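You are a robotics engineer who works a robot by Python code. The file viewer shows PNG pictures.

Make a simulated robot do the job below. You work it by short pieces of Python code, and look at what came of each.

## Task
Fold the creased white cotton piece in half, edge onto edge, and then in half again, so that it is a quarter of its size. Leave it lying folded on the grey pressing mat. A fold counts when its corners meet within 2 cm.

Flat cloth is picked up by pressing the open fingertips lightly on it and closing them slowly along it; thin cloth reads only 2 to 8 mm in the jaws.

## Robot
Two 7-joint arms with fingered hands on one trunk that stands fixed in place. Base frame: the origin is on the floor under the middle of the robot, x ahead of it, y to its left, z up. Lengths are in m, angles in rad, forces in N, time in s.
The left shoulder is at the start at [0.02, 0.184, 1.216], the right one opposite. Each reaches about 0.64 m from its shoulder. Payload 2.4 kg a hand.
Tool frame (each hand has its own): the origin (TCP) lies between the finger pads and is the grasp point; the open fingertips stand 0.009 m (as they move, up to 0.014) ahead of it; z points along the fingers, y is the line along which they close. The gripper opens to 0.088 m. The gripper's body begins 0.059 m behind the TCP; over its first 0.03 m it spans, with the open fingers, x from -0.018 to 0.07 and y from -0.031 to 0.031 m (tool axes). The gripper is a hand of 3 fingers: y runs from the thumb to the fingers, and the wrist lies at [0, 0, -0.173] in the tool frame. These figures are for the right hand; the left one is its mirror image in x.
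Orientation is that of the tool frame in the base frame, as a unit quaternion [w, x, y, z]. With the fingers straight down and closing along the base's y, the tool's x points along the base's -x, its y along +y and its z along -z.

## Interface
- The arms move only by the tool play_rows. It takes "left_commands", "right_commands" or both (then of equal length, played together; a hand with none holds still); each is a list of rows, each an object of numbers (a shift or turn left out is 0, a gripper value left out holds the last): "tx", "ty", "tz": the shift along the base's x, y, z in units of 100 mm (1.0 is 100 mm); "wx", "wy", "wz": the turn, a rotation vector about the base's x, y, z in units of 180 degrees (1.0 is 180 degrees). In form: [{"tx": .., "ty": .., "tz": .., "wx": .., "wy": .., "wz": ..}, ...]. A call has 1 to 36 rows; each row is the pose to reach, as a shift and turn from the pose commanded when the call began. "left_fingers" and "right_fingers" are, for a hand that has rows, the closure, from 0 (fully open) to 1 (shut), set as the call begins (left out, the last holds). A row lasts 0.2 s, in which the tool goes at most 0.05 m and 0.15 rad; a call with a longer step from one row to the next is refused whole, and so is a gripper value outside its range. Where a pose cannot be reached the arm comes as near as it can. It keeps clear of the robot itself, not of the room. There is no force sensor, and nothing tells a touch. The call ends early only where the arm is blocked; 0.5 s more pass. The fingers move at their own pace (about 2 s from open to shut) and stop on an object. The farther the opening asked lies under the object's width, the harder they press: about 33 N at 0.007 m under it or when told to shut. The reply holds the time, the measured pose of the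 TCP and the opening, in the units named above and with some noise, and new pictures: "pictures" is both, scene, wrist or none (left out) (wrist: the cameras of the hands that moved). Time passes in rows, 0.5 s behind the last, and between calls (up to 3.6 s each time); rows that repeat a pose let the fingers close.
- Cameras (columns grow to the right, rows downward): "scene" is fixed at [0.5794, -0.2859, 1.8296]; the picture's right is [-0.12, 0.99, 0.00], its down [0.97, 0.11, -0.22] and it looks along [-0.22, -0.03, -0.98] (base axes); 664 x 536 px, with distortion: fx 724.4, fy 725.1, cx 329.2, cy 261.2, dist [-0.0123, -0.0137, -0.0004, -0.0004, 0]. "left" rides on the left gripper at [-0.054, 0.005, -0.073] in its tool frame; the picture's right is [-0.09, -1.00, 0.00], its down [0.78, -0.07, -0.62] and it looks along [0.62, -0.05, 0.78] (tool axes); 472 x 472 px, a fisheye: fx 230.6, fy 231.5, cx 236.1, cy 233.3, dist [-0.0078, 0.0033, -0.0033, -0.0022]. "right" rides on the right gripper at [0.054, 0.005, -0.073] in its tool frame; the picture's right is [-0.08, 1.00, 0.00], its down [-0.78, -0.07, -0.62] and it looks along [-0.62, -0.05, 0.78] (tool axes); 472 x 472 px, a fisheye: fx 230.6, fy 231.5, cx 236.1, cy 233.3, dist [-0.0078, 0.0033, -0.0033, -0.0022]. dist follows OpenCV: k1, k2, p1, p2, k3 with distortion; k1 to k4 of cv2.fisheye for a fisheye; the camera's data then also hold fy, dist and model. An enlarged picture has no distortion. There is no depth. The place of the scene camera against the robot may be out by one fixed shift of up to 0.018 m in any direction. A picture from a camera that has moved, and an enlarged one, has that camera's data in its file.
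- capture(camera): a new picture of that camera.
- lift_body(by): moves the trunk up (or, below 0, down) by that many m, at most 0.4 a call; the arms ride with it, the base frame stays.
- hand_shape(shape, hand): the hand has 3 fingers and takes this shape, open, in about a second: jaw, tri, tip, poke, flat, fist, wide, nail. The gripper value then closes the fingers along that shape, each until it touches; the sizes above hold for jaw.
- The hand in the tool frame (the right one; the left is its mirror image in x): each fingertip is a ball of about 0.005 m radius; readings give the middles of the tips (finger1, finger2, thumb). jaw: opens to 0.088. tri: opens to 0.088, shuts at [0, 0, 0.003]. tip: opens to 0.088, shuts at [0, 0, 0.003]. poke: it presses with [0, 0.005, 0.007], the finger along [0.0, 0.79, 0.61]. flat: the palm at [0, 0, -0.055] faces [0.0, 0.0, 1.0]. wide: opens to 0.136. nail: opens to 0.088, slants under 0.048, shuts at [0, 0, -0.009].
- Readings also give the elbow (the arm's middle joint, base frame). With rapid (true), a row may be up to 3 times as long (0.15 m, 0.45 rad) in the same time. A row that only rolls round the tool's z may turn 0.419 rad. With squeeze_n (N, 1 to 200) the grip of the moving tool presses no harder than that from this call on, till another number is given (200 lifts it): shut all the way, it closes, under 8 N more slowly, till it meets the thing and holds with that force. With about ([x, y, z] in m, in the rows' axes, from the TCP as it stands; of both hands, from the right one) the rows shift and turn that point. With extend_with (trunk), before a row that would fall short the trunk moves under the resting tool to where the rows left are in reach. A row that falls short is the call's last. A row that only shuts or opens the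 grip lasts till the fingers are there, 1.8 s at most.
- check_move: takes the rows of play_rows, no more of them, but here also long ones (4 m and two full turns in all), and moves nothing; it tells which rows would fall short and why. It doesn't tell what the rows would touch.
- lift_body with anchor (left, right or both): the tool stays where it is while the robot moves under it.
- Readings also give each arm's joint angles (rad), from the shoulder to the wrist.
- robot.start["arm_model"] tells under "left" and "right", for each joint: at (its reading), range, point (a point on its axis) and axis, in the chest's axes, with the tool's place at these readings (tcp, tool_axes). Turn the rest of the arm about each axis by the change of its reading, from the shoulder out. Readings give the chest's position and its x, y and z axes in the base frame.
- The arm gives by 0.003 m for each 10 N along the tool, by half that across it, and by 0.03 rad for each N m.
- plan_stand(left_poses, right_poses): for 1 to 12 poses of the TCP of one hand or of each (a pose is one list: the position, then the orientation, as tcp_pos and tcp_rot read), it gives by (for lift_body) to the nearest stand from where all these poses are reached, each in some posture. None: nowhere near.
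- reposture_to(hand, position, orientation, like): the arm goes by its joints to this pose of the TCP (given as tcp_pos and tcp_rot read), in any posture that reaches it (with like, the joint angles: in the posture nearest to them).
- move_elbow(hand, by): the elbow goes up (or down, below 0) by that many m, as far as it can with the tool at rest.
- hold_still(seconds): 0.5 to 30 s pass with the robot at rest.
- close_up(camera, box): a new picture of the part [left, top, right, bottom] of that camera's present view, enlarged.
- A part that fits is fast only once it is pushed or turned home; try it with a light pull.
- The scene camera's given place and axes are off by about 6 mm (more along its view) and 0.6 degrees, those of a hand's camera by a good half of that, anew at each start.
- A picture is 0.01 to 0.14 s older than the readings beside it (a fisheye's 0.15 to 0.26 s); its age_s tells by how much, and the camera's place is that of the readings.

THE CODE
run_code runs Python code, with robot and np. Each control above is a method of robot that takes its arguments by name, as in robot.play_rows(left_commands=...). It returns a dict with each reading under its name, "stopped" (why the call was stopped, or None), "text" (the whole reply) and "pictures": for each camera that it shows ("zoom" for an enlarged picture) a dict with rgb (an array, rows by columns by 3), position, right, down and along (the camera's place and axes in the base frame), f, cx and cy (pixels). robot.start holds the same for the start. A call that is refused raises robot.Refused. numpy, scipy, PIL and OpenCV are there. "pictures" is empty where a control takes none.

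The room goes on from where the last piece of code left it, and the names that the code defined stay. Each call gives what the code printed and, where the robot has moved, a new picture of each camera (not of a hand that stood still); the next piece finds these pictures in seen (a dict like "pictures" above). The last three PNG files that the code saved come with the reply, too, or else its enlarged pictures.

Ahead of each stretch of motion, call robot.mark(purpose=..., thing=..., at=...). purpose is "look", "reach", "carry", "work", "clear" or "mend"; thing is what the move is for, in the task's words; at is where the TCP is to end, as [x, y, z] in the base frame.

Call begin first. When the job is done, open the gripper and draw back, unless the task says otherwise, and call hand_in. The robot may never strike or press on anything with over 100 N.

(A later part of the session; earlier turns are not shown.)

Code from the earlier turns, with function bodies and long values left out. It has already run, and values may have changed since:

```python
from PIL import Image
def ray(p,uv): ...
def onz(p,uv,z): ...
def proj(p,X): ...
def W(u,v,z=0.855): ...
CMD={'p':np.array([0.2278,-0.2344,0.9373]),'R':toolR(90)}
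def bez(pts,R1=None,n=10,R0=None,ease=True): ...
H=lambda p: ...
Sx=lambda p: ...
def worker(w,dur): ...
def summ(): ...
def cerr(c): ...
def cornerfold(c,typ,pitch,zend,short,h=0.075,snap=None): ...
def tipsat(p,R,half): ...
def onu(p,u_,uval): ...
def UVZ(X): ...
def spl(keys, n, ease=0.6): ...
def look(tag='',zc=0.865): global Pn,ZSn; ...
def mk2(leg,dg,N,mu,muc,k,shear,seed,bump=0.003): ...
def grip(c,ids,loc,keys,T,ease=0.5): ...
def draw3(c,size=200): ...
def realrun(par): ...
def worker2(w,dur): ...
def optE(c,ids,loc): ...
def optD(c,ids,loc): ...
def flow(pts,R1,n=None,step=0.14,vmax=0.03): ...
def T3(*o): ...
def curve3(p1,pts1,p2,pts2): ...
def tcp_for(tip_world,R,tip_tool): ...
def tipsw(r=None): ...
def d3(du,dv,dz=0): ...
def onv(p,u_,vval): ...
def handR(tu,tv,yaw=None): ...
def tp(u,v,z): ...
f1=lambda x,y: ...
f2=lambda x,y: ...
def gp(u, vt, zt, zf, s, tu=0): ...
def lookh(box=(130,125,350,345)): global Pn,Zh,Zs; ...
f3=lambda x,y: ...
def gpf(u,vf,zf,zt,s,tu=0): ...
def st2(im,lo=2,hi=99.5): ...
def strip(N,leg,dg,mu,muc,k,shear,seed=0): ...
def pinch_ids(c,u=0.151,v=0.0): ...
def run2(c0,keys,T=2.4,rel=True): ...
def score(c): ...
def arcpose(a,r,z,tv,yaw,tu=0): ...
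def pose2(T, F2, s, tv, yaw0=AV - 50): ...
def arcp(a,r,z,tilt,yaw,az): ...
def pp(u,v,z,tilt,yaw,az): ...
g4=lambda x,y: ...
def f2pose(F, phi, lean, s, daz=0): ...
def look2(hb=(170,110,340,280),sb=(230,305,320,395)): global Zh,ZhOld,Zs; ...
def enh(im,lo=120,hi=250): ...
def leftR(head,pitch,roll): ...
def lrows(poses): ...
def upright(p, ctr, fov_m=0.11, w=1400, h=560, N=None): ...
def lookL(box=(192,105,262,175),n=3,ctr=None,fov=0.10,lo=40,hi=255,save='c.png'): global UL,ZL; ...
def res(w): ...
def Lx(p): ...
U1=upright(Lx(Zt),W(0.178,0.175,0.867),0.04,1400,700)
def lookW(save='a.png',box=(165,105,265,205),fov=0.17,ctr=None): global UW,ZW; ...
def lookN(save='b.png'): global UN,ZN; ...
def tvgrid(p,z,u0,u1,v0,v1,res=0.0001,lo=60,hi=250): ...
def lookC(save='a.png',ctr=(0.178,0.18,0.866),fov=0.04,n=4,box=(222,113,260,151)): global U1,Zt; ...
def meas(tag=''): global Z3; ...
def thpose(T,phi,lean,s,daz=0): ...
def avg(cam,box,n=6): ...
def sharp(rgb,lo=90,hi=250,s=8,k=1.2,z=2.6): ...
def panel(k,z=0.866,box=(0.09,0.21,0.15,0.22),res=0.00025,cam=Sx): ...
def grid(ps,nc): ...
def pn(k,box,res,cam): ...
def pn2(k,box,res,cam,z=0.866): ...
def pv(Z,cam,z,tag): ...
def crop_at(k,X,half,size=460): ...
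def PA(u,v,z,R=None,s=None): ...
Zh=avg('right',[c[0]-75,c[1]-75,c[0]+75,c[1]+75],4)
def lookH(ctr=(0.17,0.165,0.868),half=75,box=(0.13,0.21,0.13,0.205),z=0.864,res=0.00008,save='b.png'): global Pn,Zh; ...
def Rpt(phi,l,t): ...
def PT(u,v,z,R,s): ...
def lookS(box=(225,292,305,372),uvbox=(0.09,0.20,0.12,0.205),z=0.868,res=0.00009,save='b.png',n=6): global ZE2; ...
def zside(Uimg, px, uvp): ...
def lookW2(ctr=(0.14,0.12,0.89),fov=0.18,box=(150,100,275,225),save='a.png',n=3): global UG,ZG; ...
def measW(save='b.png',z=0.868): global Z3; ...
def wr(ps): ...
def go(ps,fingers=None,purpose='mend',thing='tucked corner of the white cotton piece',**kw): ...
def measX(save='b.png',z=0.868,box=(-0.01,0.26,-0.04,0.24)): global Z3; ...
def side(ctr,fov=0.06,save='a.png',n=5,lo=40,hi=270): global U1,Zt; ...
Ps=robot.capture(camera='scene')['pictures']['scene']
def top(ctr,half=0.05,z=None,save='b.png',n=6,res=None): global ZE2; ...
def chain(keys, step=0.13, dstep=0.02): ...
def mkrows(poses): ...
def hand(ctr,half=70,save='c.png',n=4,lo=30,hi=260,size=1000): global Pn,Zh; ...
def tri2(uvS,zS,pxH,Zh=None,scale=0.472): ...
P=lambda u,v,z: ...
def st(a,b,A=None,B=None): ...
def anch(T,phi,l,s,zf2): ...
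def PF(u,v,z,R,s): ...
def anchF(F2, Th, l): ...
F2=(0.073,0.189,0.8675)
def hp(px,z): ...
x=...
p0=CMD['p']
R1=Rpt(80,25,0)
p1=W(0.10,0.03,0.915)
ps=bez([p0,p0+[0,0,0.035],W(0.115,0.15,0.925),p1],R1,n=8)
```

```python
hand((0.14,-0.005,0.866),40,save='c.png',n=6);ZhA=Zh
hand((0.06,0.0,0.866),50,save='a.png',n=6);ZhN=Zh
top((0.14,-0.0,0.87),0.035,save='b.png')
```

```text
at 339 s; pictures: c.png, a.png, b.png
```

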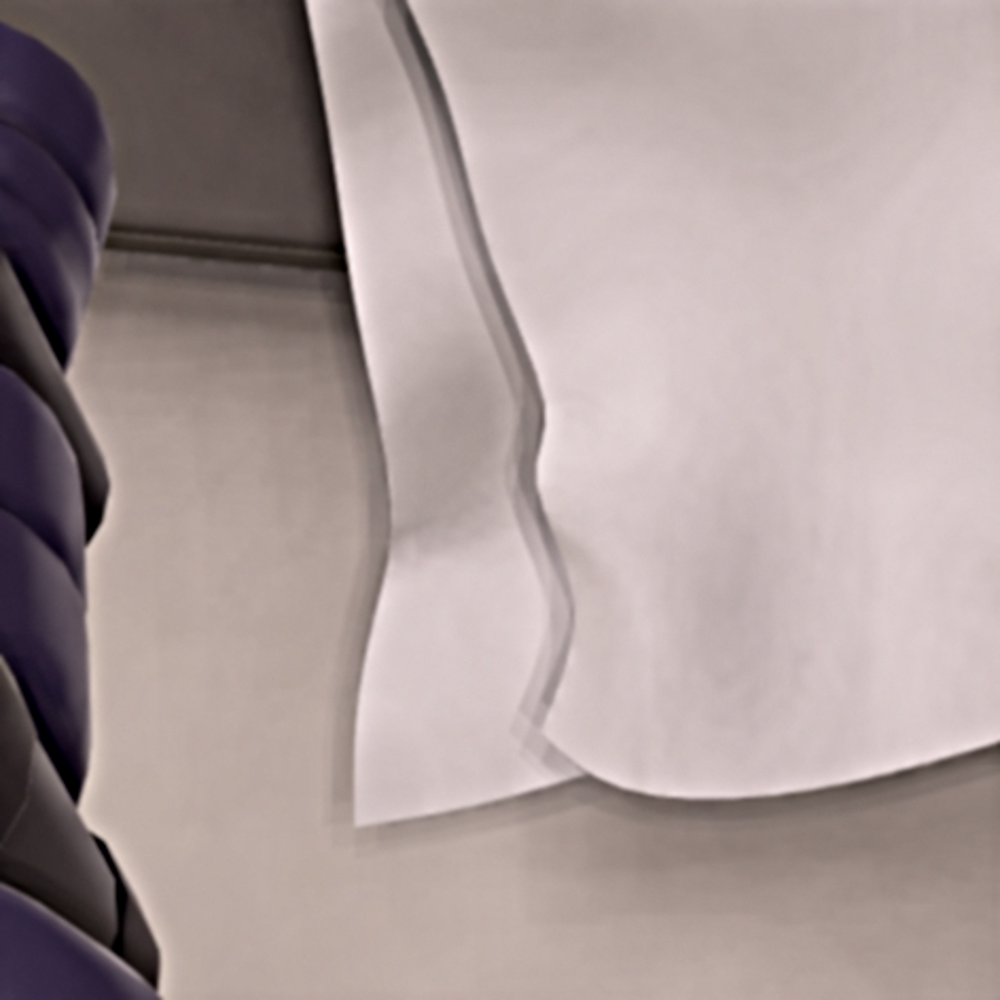

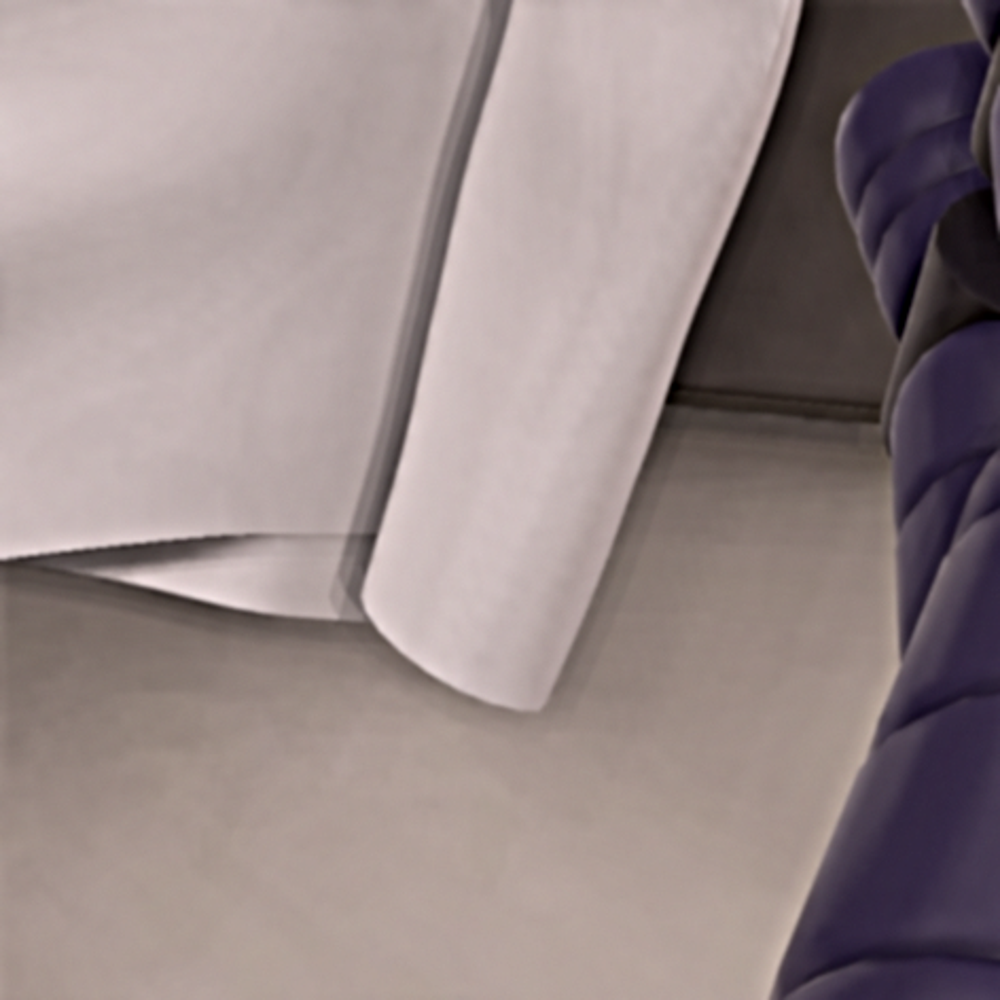

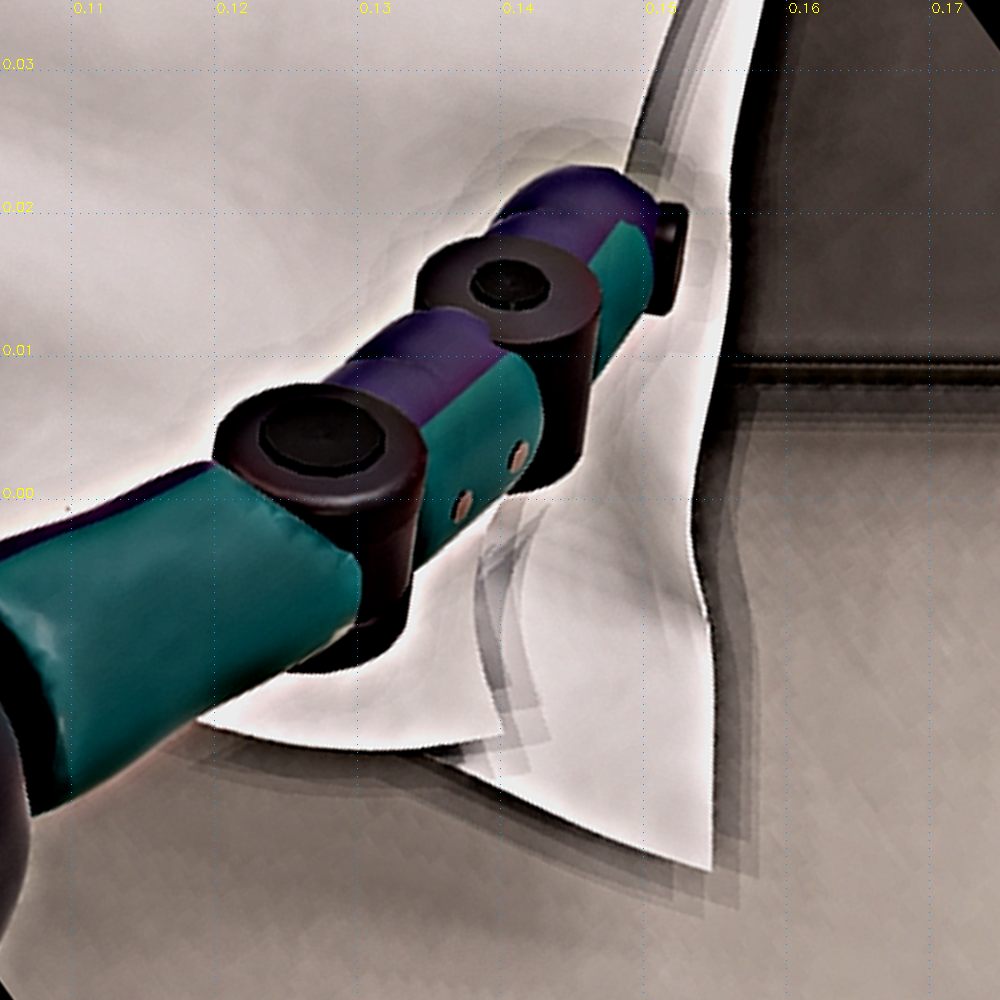

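```python
def hs(Z,px,uv,z=0.87):
    # hand zoom pixel + scene rectified point
    k=Z['rgb'].shape[1]/1000
    d1=ray(H(Z),[px[0]*k,px[1]*k])[0];o1=H(Z)['position']
    S_=Sx(Ps);o2=S_['position'];d2=W(uv[0],uv[1],z)-o2;d2/=np.linalg.norm(d2);d1=d1/np.linalg.norm(d1)
    t=np.linalg.lstsq(np.stack([d1,-d2],1),o2-o1,rcond=None)[0]
    a=o1+t[0]*d1;b=o2+t[1]*d2
    return UVZ(a).round(4),UVZ(b).round(4)
print('A',hs(ZhA,(543,735),(0.140,-0.0165)))
print('B',hs(ZhA,(356,826),(0.1547,-0.026)))
for z in (0.862,0.868,0.875,0.882):
    k=ZhA['rgb'].shape[1]/1000
    print(z,'A',UVZ(onz(H(ZhA),[543*k,735*k],z)).round(4),'B',UVZ(onz(H(ZhA),[356*k,826*k],z)).round(4))
    k=ZhN['rgb'].shape[1]/1000
    print('   N',UVZ(onz(H(ZhN),[540*k,710*k],z)).round(4),'loop',UVZ(onz(H(ZhN),[363*k,600*k],z)).round(4))
print(UVZ(H(ZhA)['position']))
hand((0.09,0.04,0.866),110,save='c.png',n=6)
```

```text
A (array([[ 0.1386, -0.0185,  0.869 ]]), array([[ 0.1398, -0.0168,  0.8685]]))
B (array([[ 0.1523, -0.0296,  0.861 ]]), array([[ 0.1535, -0.0279,  0.8605]]))
0.862 A [[ 0.1406 -0.0218  0.862 ]] B [[ 0.1519 -0.0291  0.862 ]]
   N [[ 0.0496 -0.0188  0.862 ]] loop [[ 0.0643 -0.0113  0.862 ]]
0.868 A [[ 0.1389 -0.019   0.868 ]] B [[ 0.1498 -0.026   0.868 ]]
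   N [[ 0.0517 -0.0161  0.868 ]] loop [[ 0.0658 -0.0089  0.868 ]]
0.875 A [[ 0.1369 -0.0157  0.875 ]] B [[ 0.1472 -0.0224  0.875 ]]
   N [[ 0.0542 -0.0129  0.875 ]] loop [[ 0.0676 -0.0061  0.875 ]]
0.882 A [[ 0.1349 -0.0124  0.882 ]] B [[ 0.1447 -0.0187  0.882 ]]
   N [[ 0.0566 -0.0098  0.882 ]] loop [[ 0.0693 -0.0034  0.882 ]]
[[0.09998608 0.04570584 1.0058029 ]]
at 339 s; pictures: c.png
```

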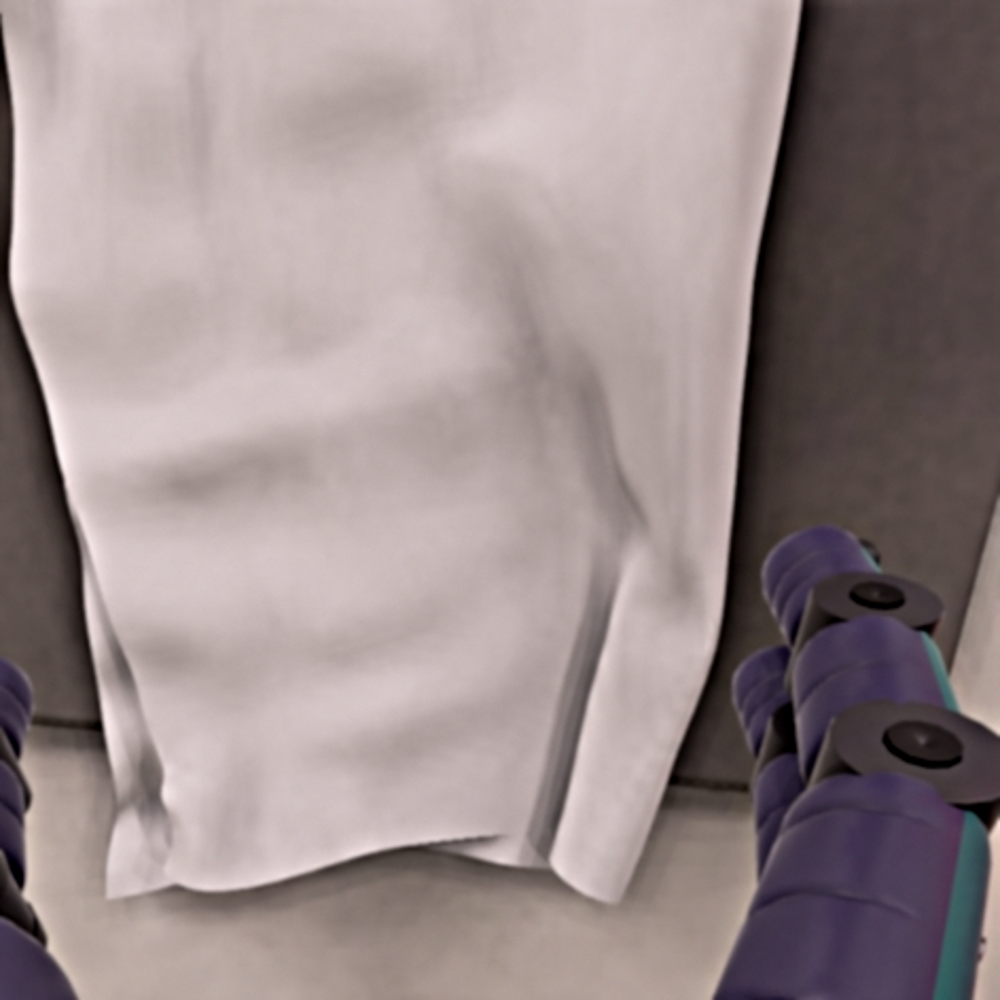

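```python
s=0.043;R1=Rpt(82,5,0)
T0=(0.123,0.019)
pA=PT(*T0,0.889,R1,s)
print(UVZ(tipsat(pA,R1,s/2)).round(4))
p0=CMD['p']
ps=bez([p0,0.5*(p0+pA)+[0,0,0.008],pA],R1,n=5)
pB=PT(*T0,0.876,R1,s)
ps+= [(0.5*(pA+pB),R1),(pB,R1),(pB,R1)]
r=go(ps,fingers=1-(s-0.011)/0.088,purpose='reach',thing='near end of the first fold of the white cotton piece',squeeze_n=20)
hand((0.10,0.01,0.866),130,save='c.png',n=4)
measX()
```

```text
[[0.0815 0.0329 0.8897]
 [0.0793 0.0171 0.8883]
 [0.123  0.019  0.889 ]]
wrist max 0.339 every row is in reach
t 340.5 stop None pos [0.3541, -0.2935, 0.8773] rot [0.017, 0.939, -0.34, 0.04] open 0.0316
 tips [[0.0079, 0.0214, 0.0028], [-0.0079, 0.0211, 0.0032], [0.0001, -0.0217, 0.0026]] q [1.407, 1.112, 1.77, 1.731, -1.719, -1.614, 2.869] elbow [0.1493, -0.3881, 1.0394] chest [0.0003, -0.0009, 1.0533]
 err mm [-1.  -0.3 -1.7] deg [-0.19  0.19 -0.03]
 tips uvz [[0.0806, 0.0323, 0.8753], [0.0788, 0.0167, 0.8735], [0.1222, 0.0186, 0.8746]]
at 341 s; pictures: scene, right, c.png, b.png
```

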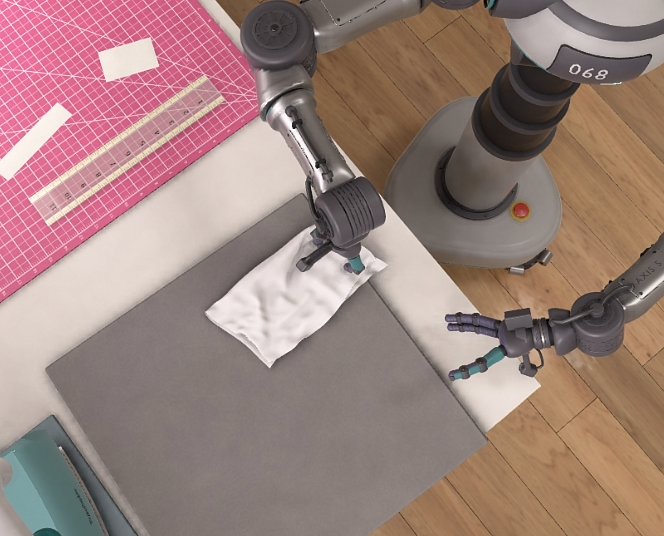

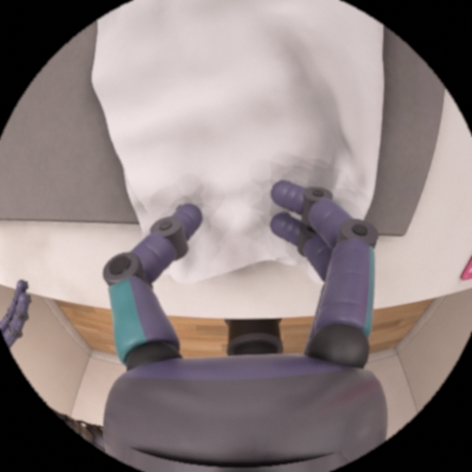

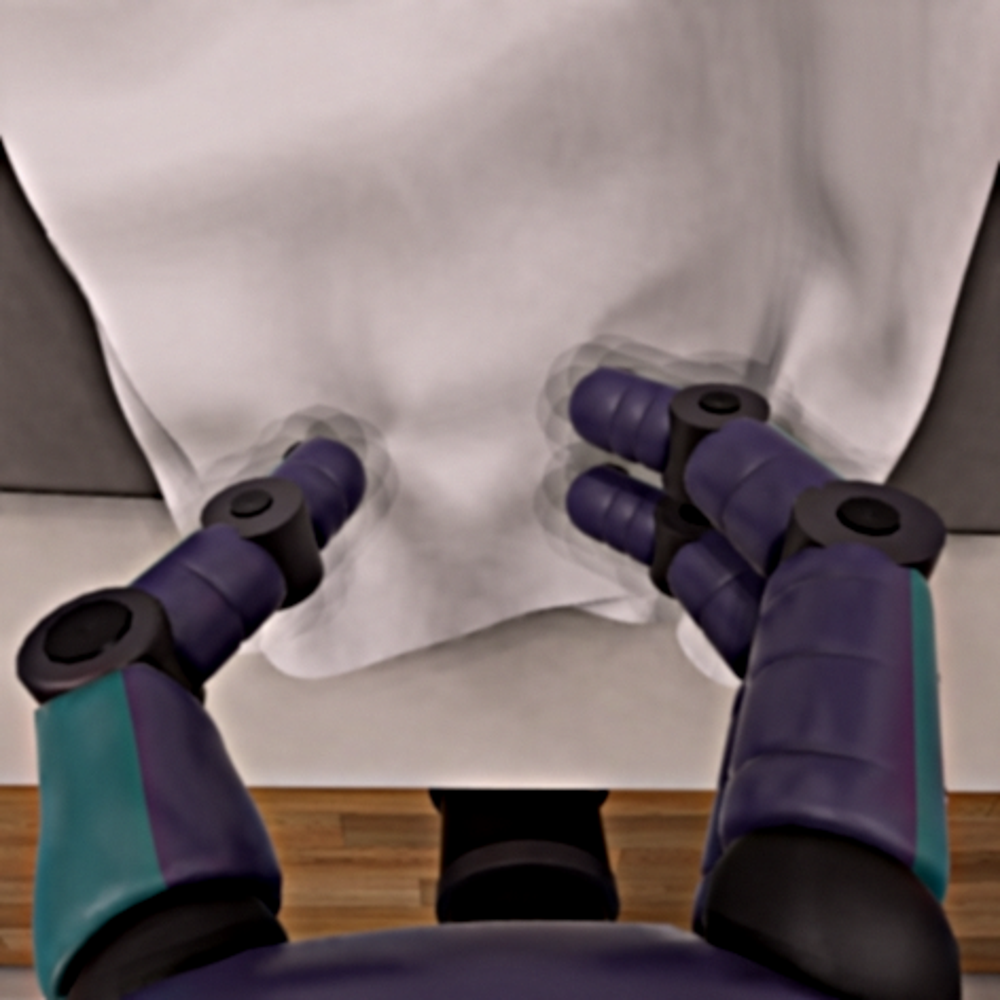

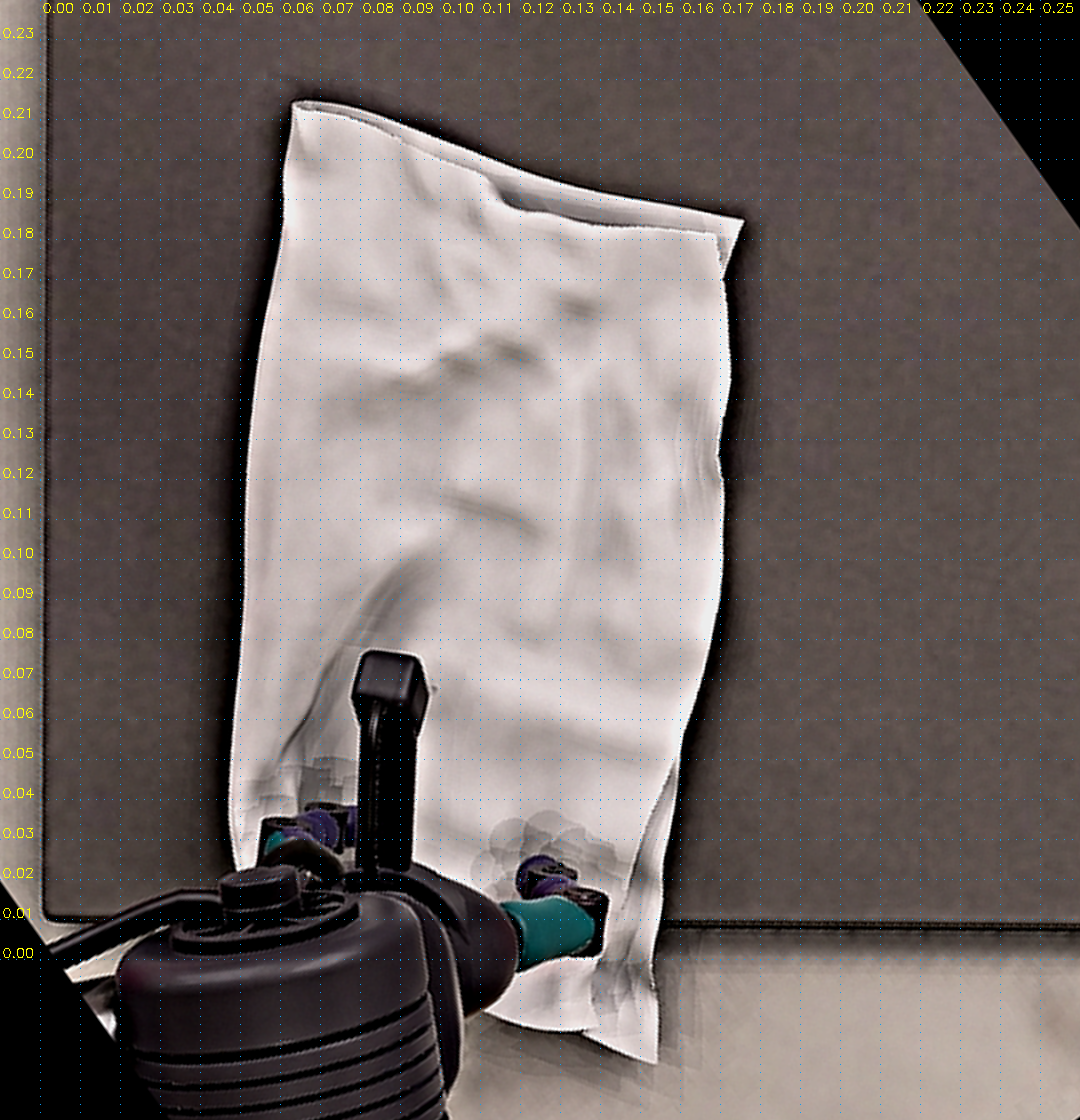

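```python
ps=[(PT(0.127,0.019,0.872,R1,s),R1),(PT(0.128,0.019,0.8688,R1,s),R1),(PT(0.128,0.019,0.8686,R1,s),R1),(PT(0.1335,0.0185,0.8686,R1,s),R1),(PT(0.139,0.018,0.8686,R1,s),R1),(PT(0.139,0.018,0.8686,R1,s),R1)]
r=go(ps,purpose='work',thing='top layer of the white cotton piece, corner onto corner')
hand((0.10,0.01,0.866),130,save='c.png',n=4)
measX()
```

```text
wrist max 0.346 every row is in reach
t 342.2 stop None pos [0.3673, -0.2813, 0.8728] rot [0.017, 0.94, -0.339, 0.04] open 0.0324
 tips [[0.0079, 0.0214, 0.0028], [-0.0076, 0.0216, 0.0031], [0.0001, -0.0217, 0.0026]] q [1.408, 1.047, 1.752, 1.681, -1.733, -1.602, 2.885] elbow [0.1628, -0.3764, 1.0342] chest [0.0002, -0.0009, 1.0533]
 err mm [1.  0.4 1.2] deg [-0.2   0.2   0.12]
 tips uvz [[0.0986, 0.0322, 0.8708], [0.0963, 0.0169, 0.8692], [0.1402, 0.0184, 0.8701]]
at 342 s; pictures: scene, right, c.png, b.png
```

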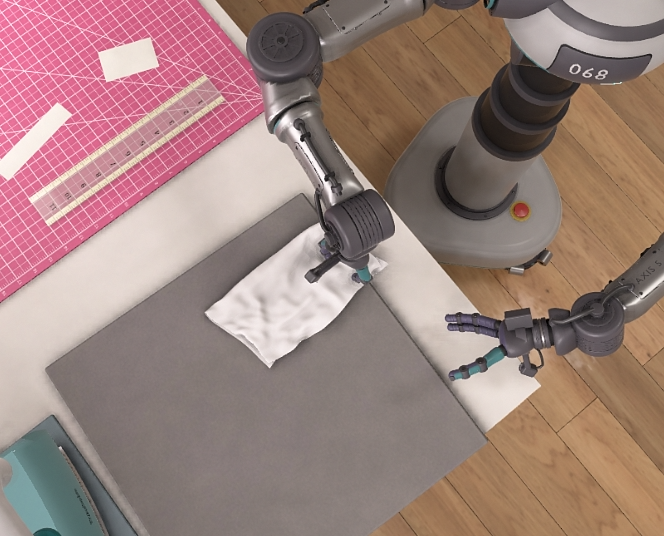

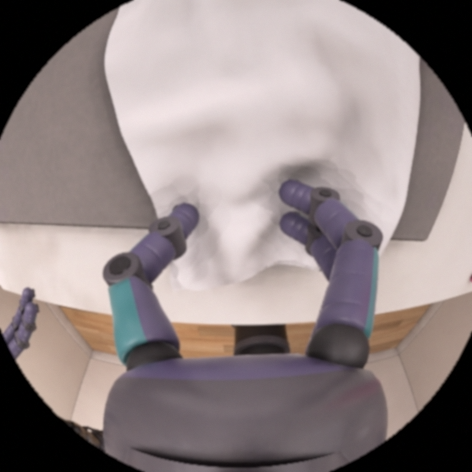

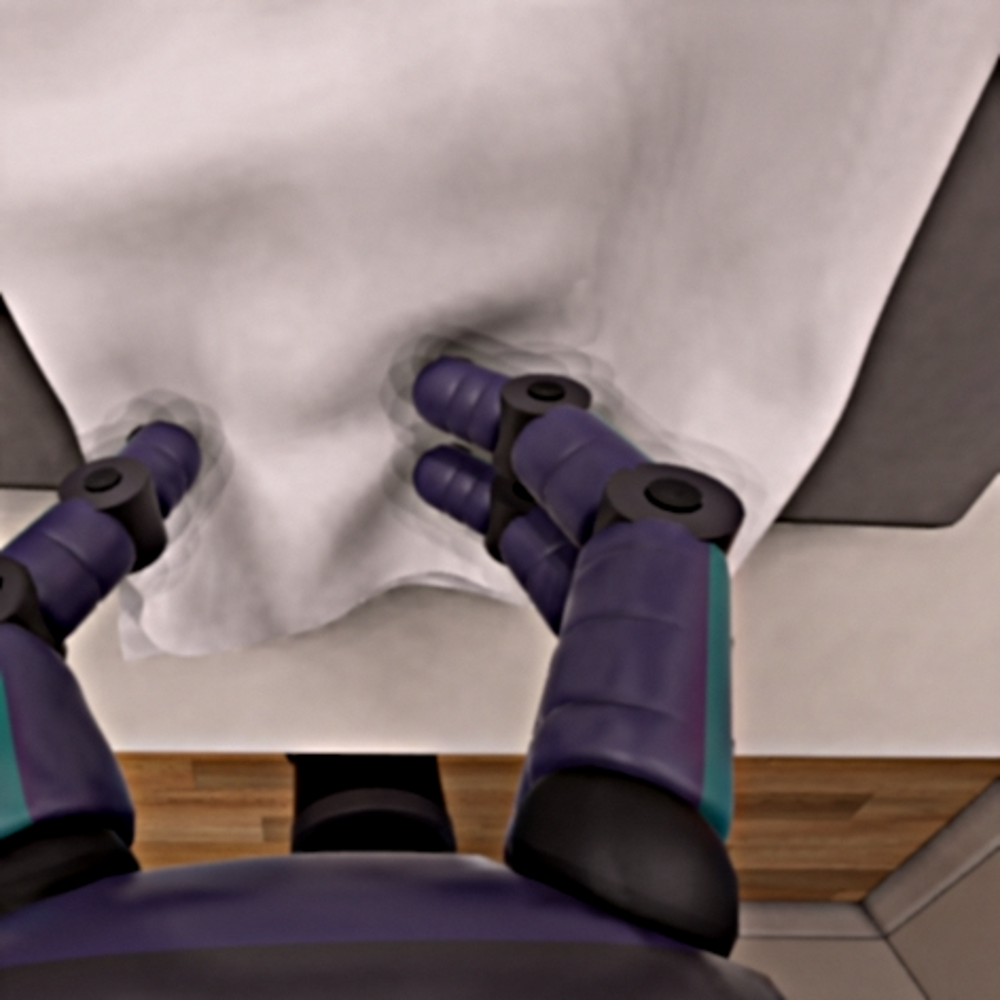

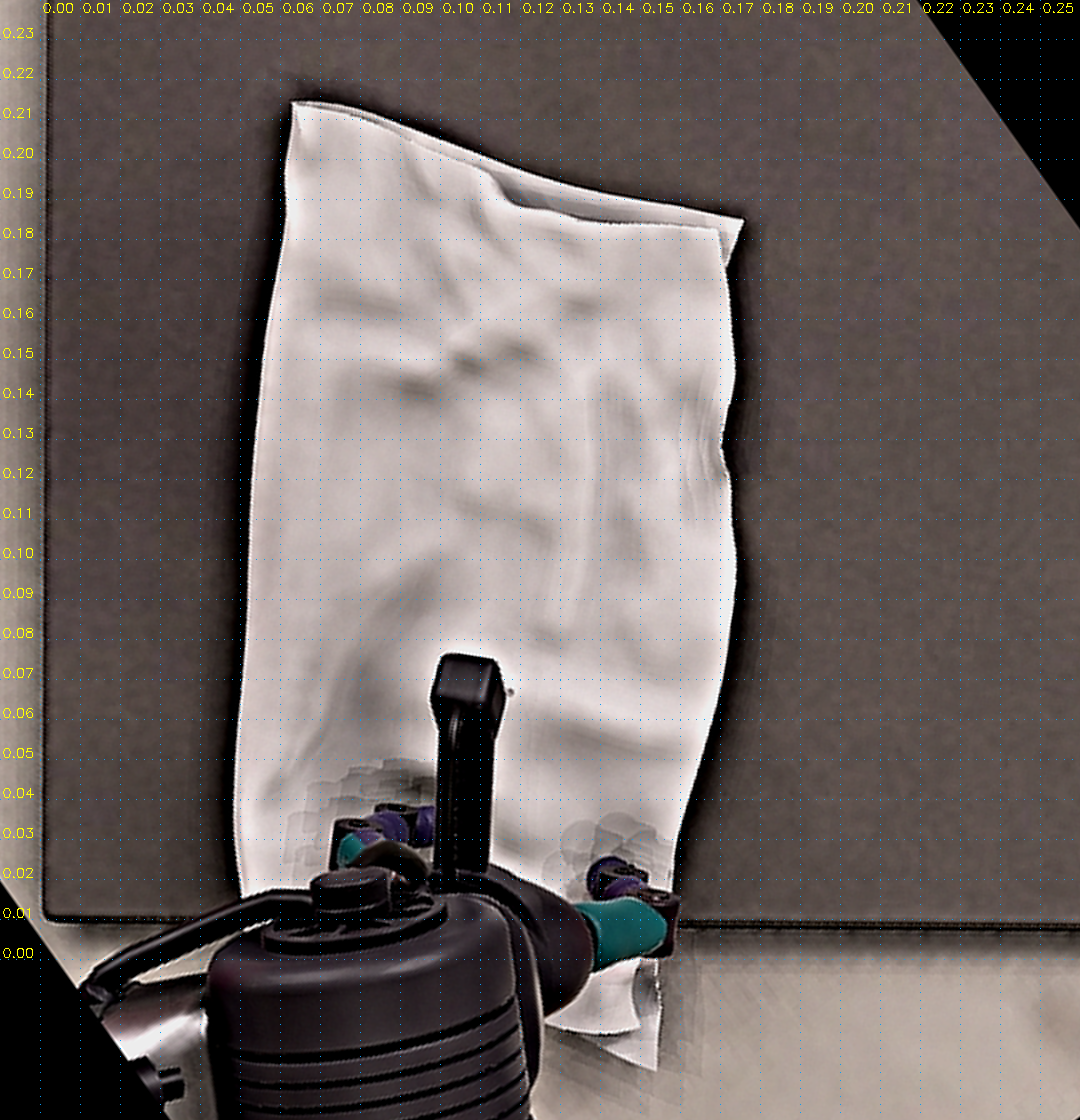

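```python
ps=[]
for s_,zf in [(0.052,0.8692),(0.061,0.8695),(0.070,0.8695),(0.079,0.869),(0.087,0.8682),(0.090,0.8675),(0.090,0.8675)]:
    p,R,t=anch((0.139,0.018,0.8678),84,5,s_,zf);ps.append((p,R))
print(UVZ(tipsat(p,R,0.045)).round(4))
r=go(ps,fingers=1-(0.090-0.011)/0.088,purpose='work',thing='first fold of the white cotton piece, smoothing it flat')
hand((0.10,0.01,0.866),150,save='c.png',n=4)
measX()
side((0.12,0.10,0.868),0.2)
```

```text
[[0.0503 0.0353 0.8689]
 [0.0487 0.0195 0.8675]
 [0.139  0.018  0.8678]]
wrist max 0.347 every row is in reach
t 344.2 stop None pos [0.3508, -0.297, 0.8717] rot [0.021, 0.934, -0.356, 0.039] open 0.0796
 tips [[0.008, 0.0451, 0.0035], [-0.0074, 0.0453, 0.0039], [0.0006, -0.0465, 0.0026]] q [1.407, 1.134, 1.742, 1.744, -1.723, -1.592, 2.899] elbow [0.1457, -0.3896, 1.0414] chest [0.0003, -0.0008, 1.0533]
 err mm [0.7 1.7 0.7] deg [-0.32  0.24  0.04]
 tips uvz [[0.0519, 0.0346, 0.8694], [0.0501, 0.0194, 0.8677], [0.1422, 0.0176, 0.8686]]
at 344 s; pictures: scene, right, c.png, b.png, a.png
```

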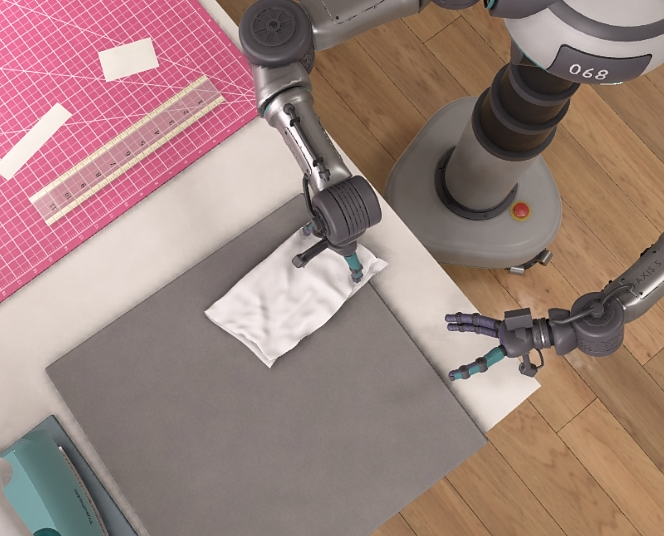

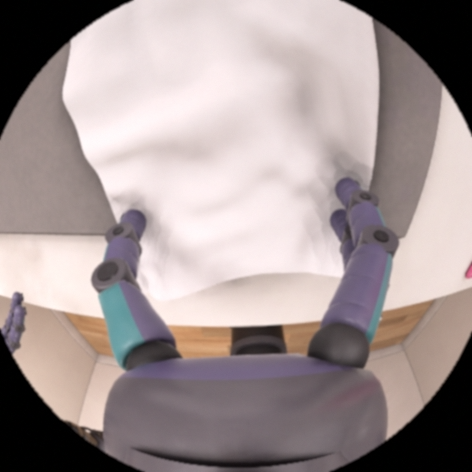

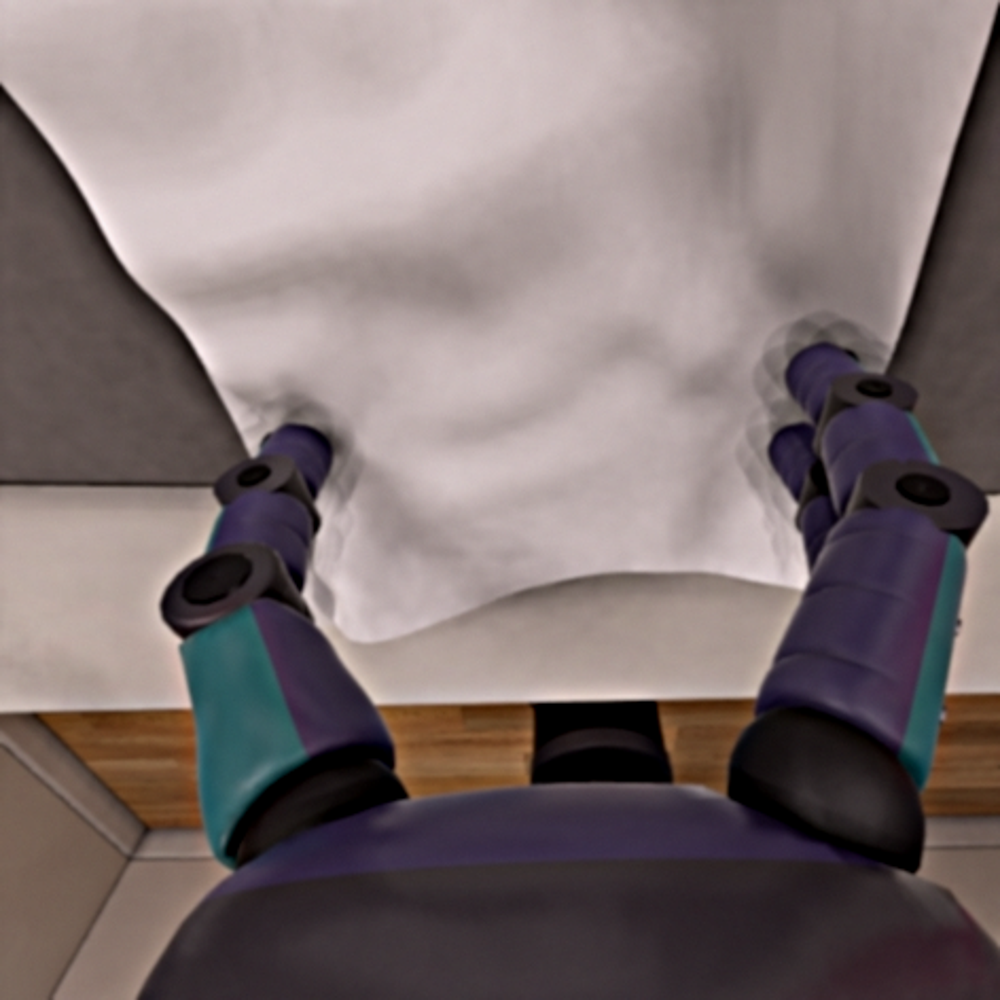

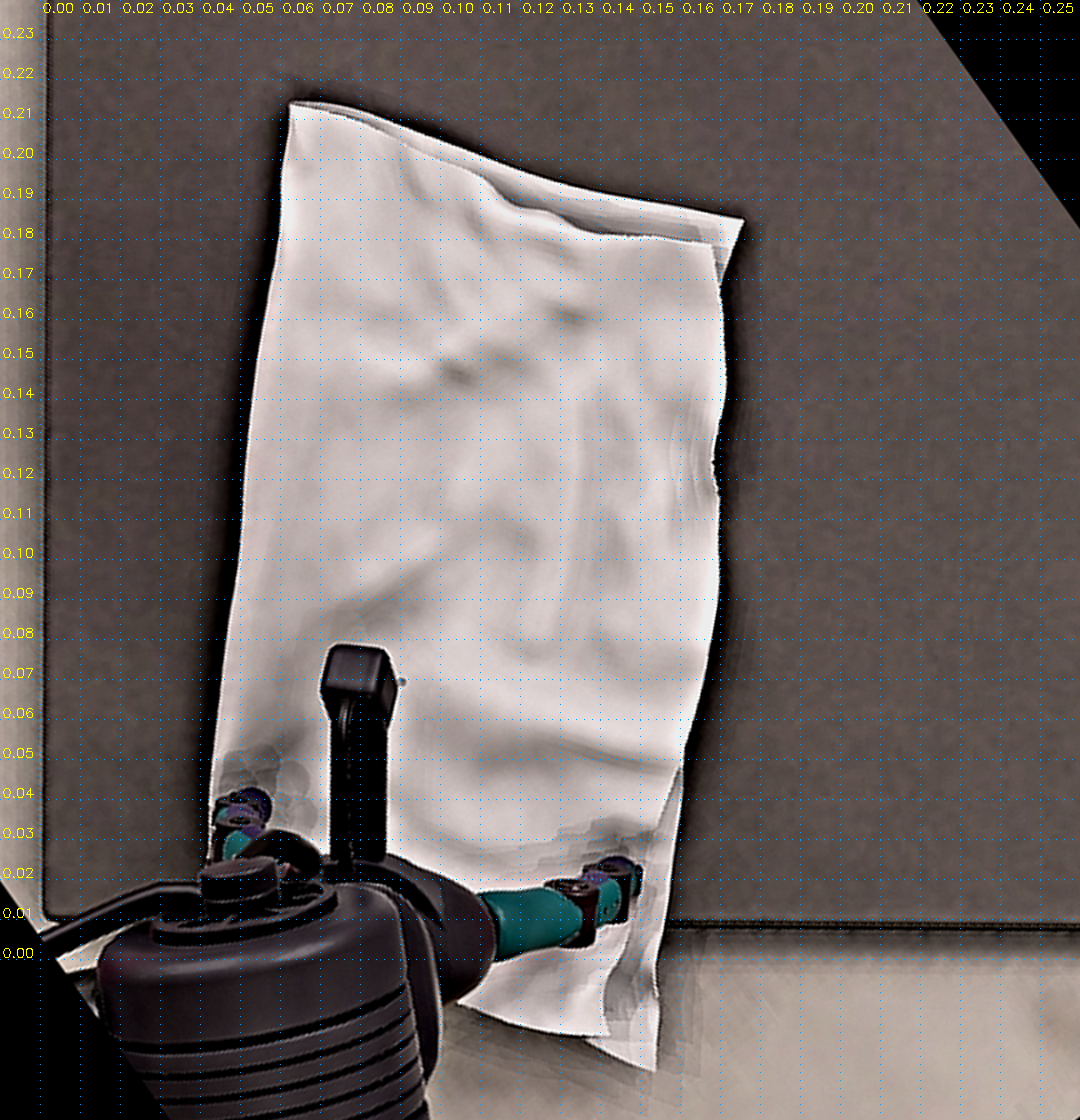

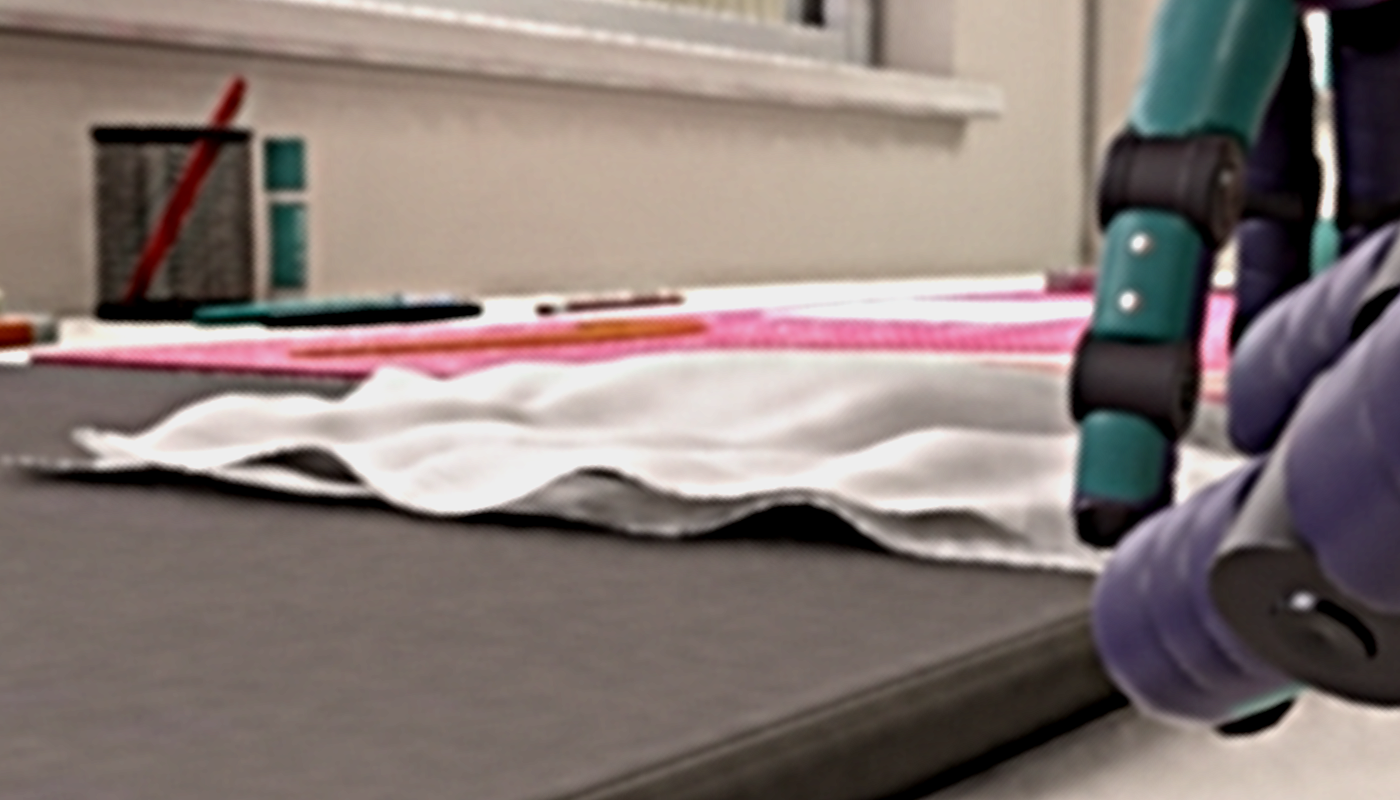

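```python
ps=[]
for T,s_,zf in [((0.140,0.018,0.8672),0.094,0.876),((0.1435,0.018,0.867),0.097,0.880),((0.147,0.0178,0.867),0.097,0.880),((0.150,0.0175,0.867),0.097,0.879),((0.150,0.0175,0.867),0.097,0.873),((0.150,0.0175,0.8672),0.097,0.8668),((0.150,0.0175,0.8672),0.097,0.8665)]:
    p,R,t=anch(T,84,3,s_,zf);ps.append((p,R))
print(UVZ(tipsat(p,R,0.0485)).round(4))
r=go(ps,fingers=1-(0.097-0.011)/0.088,purpose='work',thing='first fold of the white cotton piece, corner onto corner')
hand((0.10,0.01,0.866),150,save='c.png',n=4)
measX()
```

```text
[[0.0544 0.0356 0.8673]
 [0.0527 0.0197 0.8665]
 [0.15   0.0175 0.8672]]
wrist max 0.355 every row is in reach
t 346.3 stop None pos [0.3555, -0.2936, 0.8697] rot [0.011, 0.934, -0.356, 0.025] open 0.0849
 tips [[0.008, 0.0484, 0.0042], [-0.0076, 0.049, 0.003], [-0.0004, -0.0502, 0.0024]] q [1.381, 1.096, 1.782, 1.688, -1.705, -1.613, 2.876] elbow [0.1521, -0.3858, 1.0346] chest [0.0002, -0.0008, 1.053]
 err mm [-0.1  0.1 -0.4] deg [-0.33  0.12  0.06]
 tips uvz [[0.0544, 0.0356, 0.8661], [0.0522, 0.0201, 0.8664], [0.1516, 0.0167, 0.8671]]
at 347 s; pictures: scene, right, c.png, b.png
```

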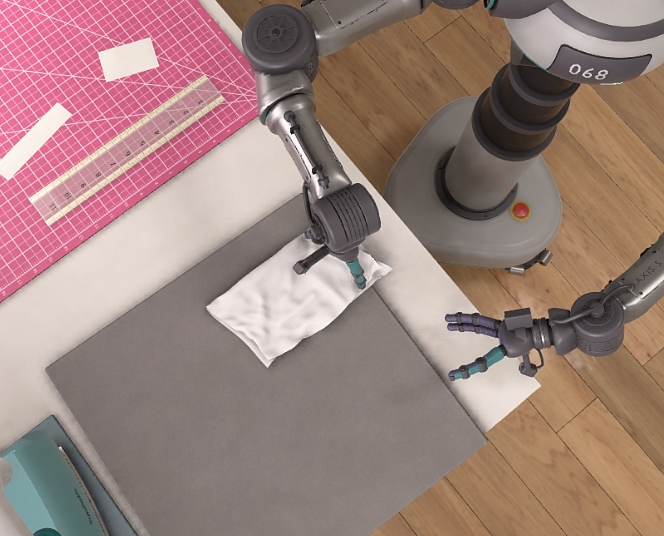

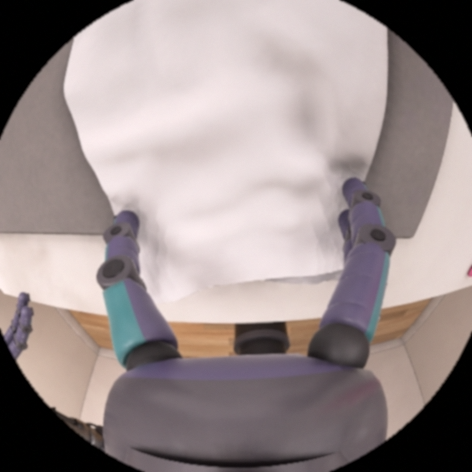

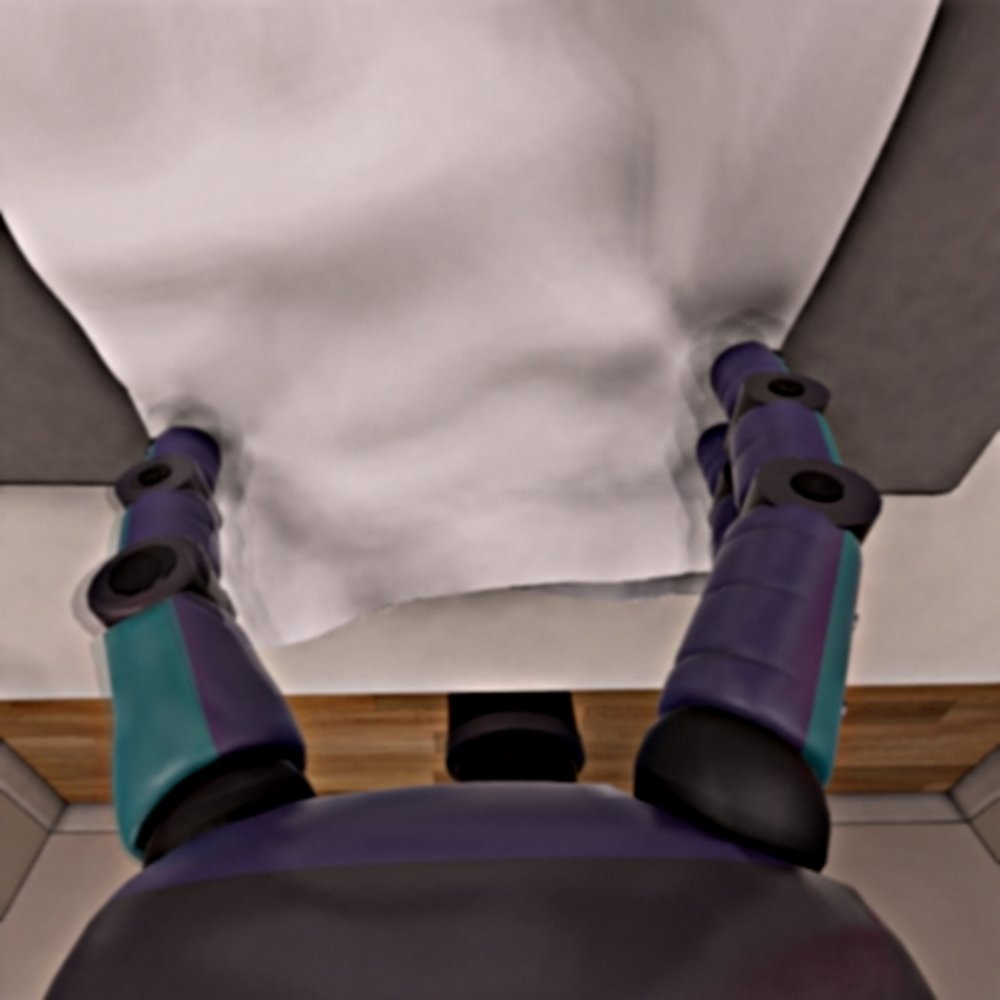

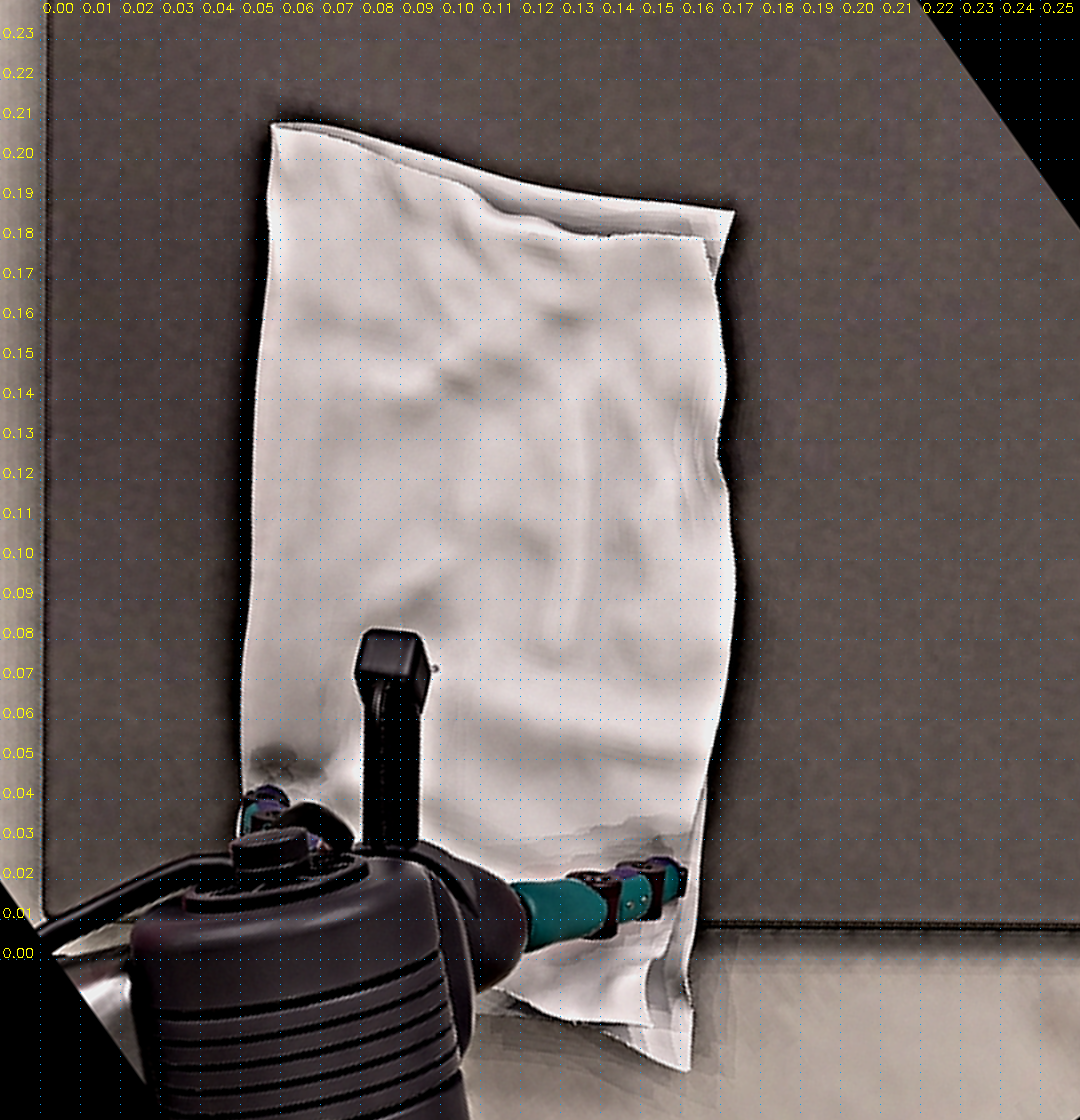

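```python
side((0.167,0.165,0.866),0.07,save='a.png',n=6)
U_a=U1
side((0.167,0.085,0.866),0.13,save='c.png',n=6)
im=Image.open('c.png').convert('RGB');from PIL import ImageDraw
d=ImageDraw.Draw(im)
for v in np.arange(0.02,0.18,0.02):
    uu=np.interp(v,[0.0,0.05,0.09,0.125,0.15,0.18],[0.162,0.165,0.171,0.168,0.169,0.165])
    q=proj(U1,W(uu,v,0.852))[0];d.line([q[0],q[1]+20,q[0],q[1]+60],fill=(255,255,0));d.text((q[0]+3,q[1]+50),'%.2f'%v,fill=(255,255,0))
im.save('c.png')
top((0.15,0.17,0.868),0.04,save='b.png')
```

```text
at 347 s; pictures: a.png, c.png, b.png
```

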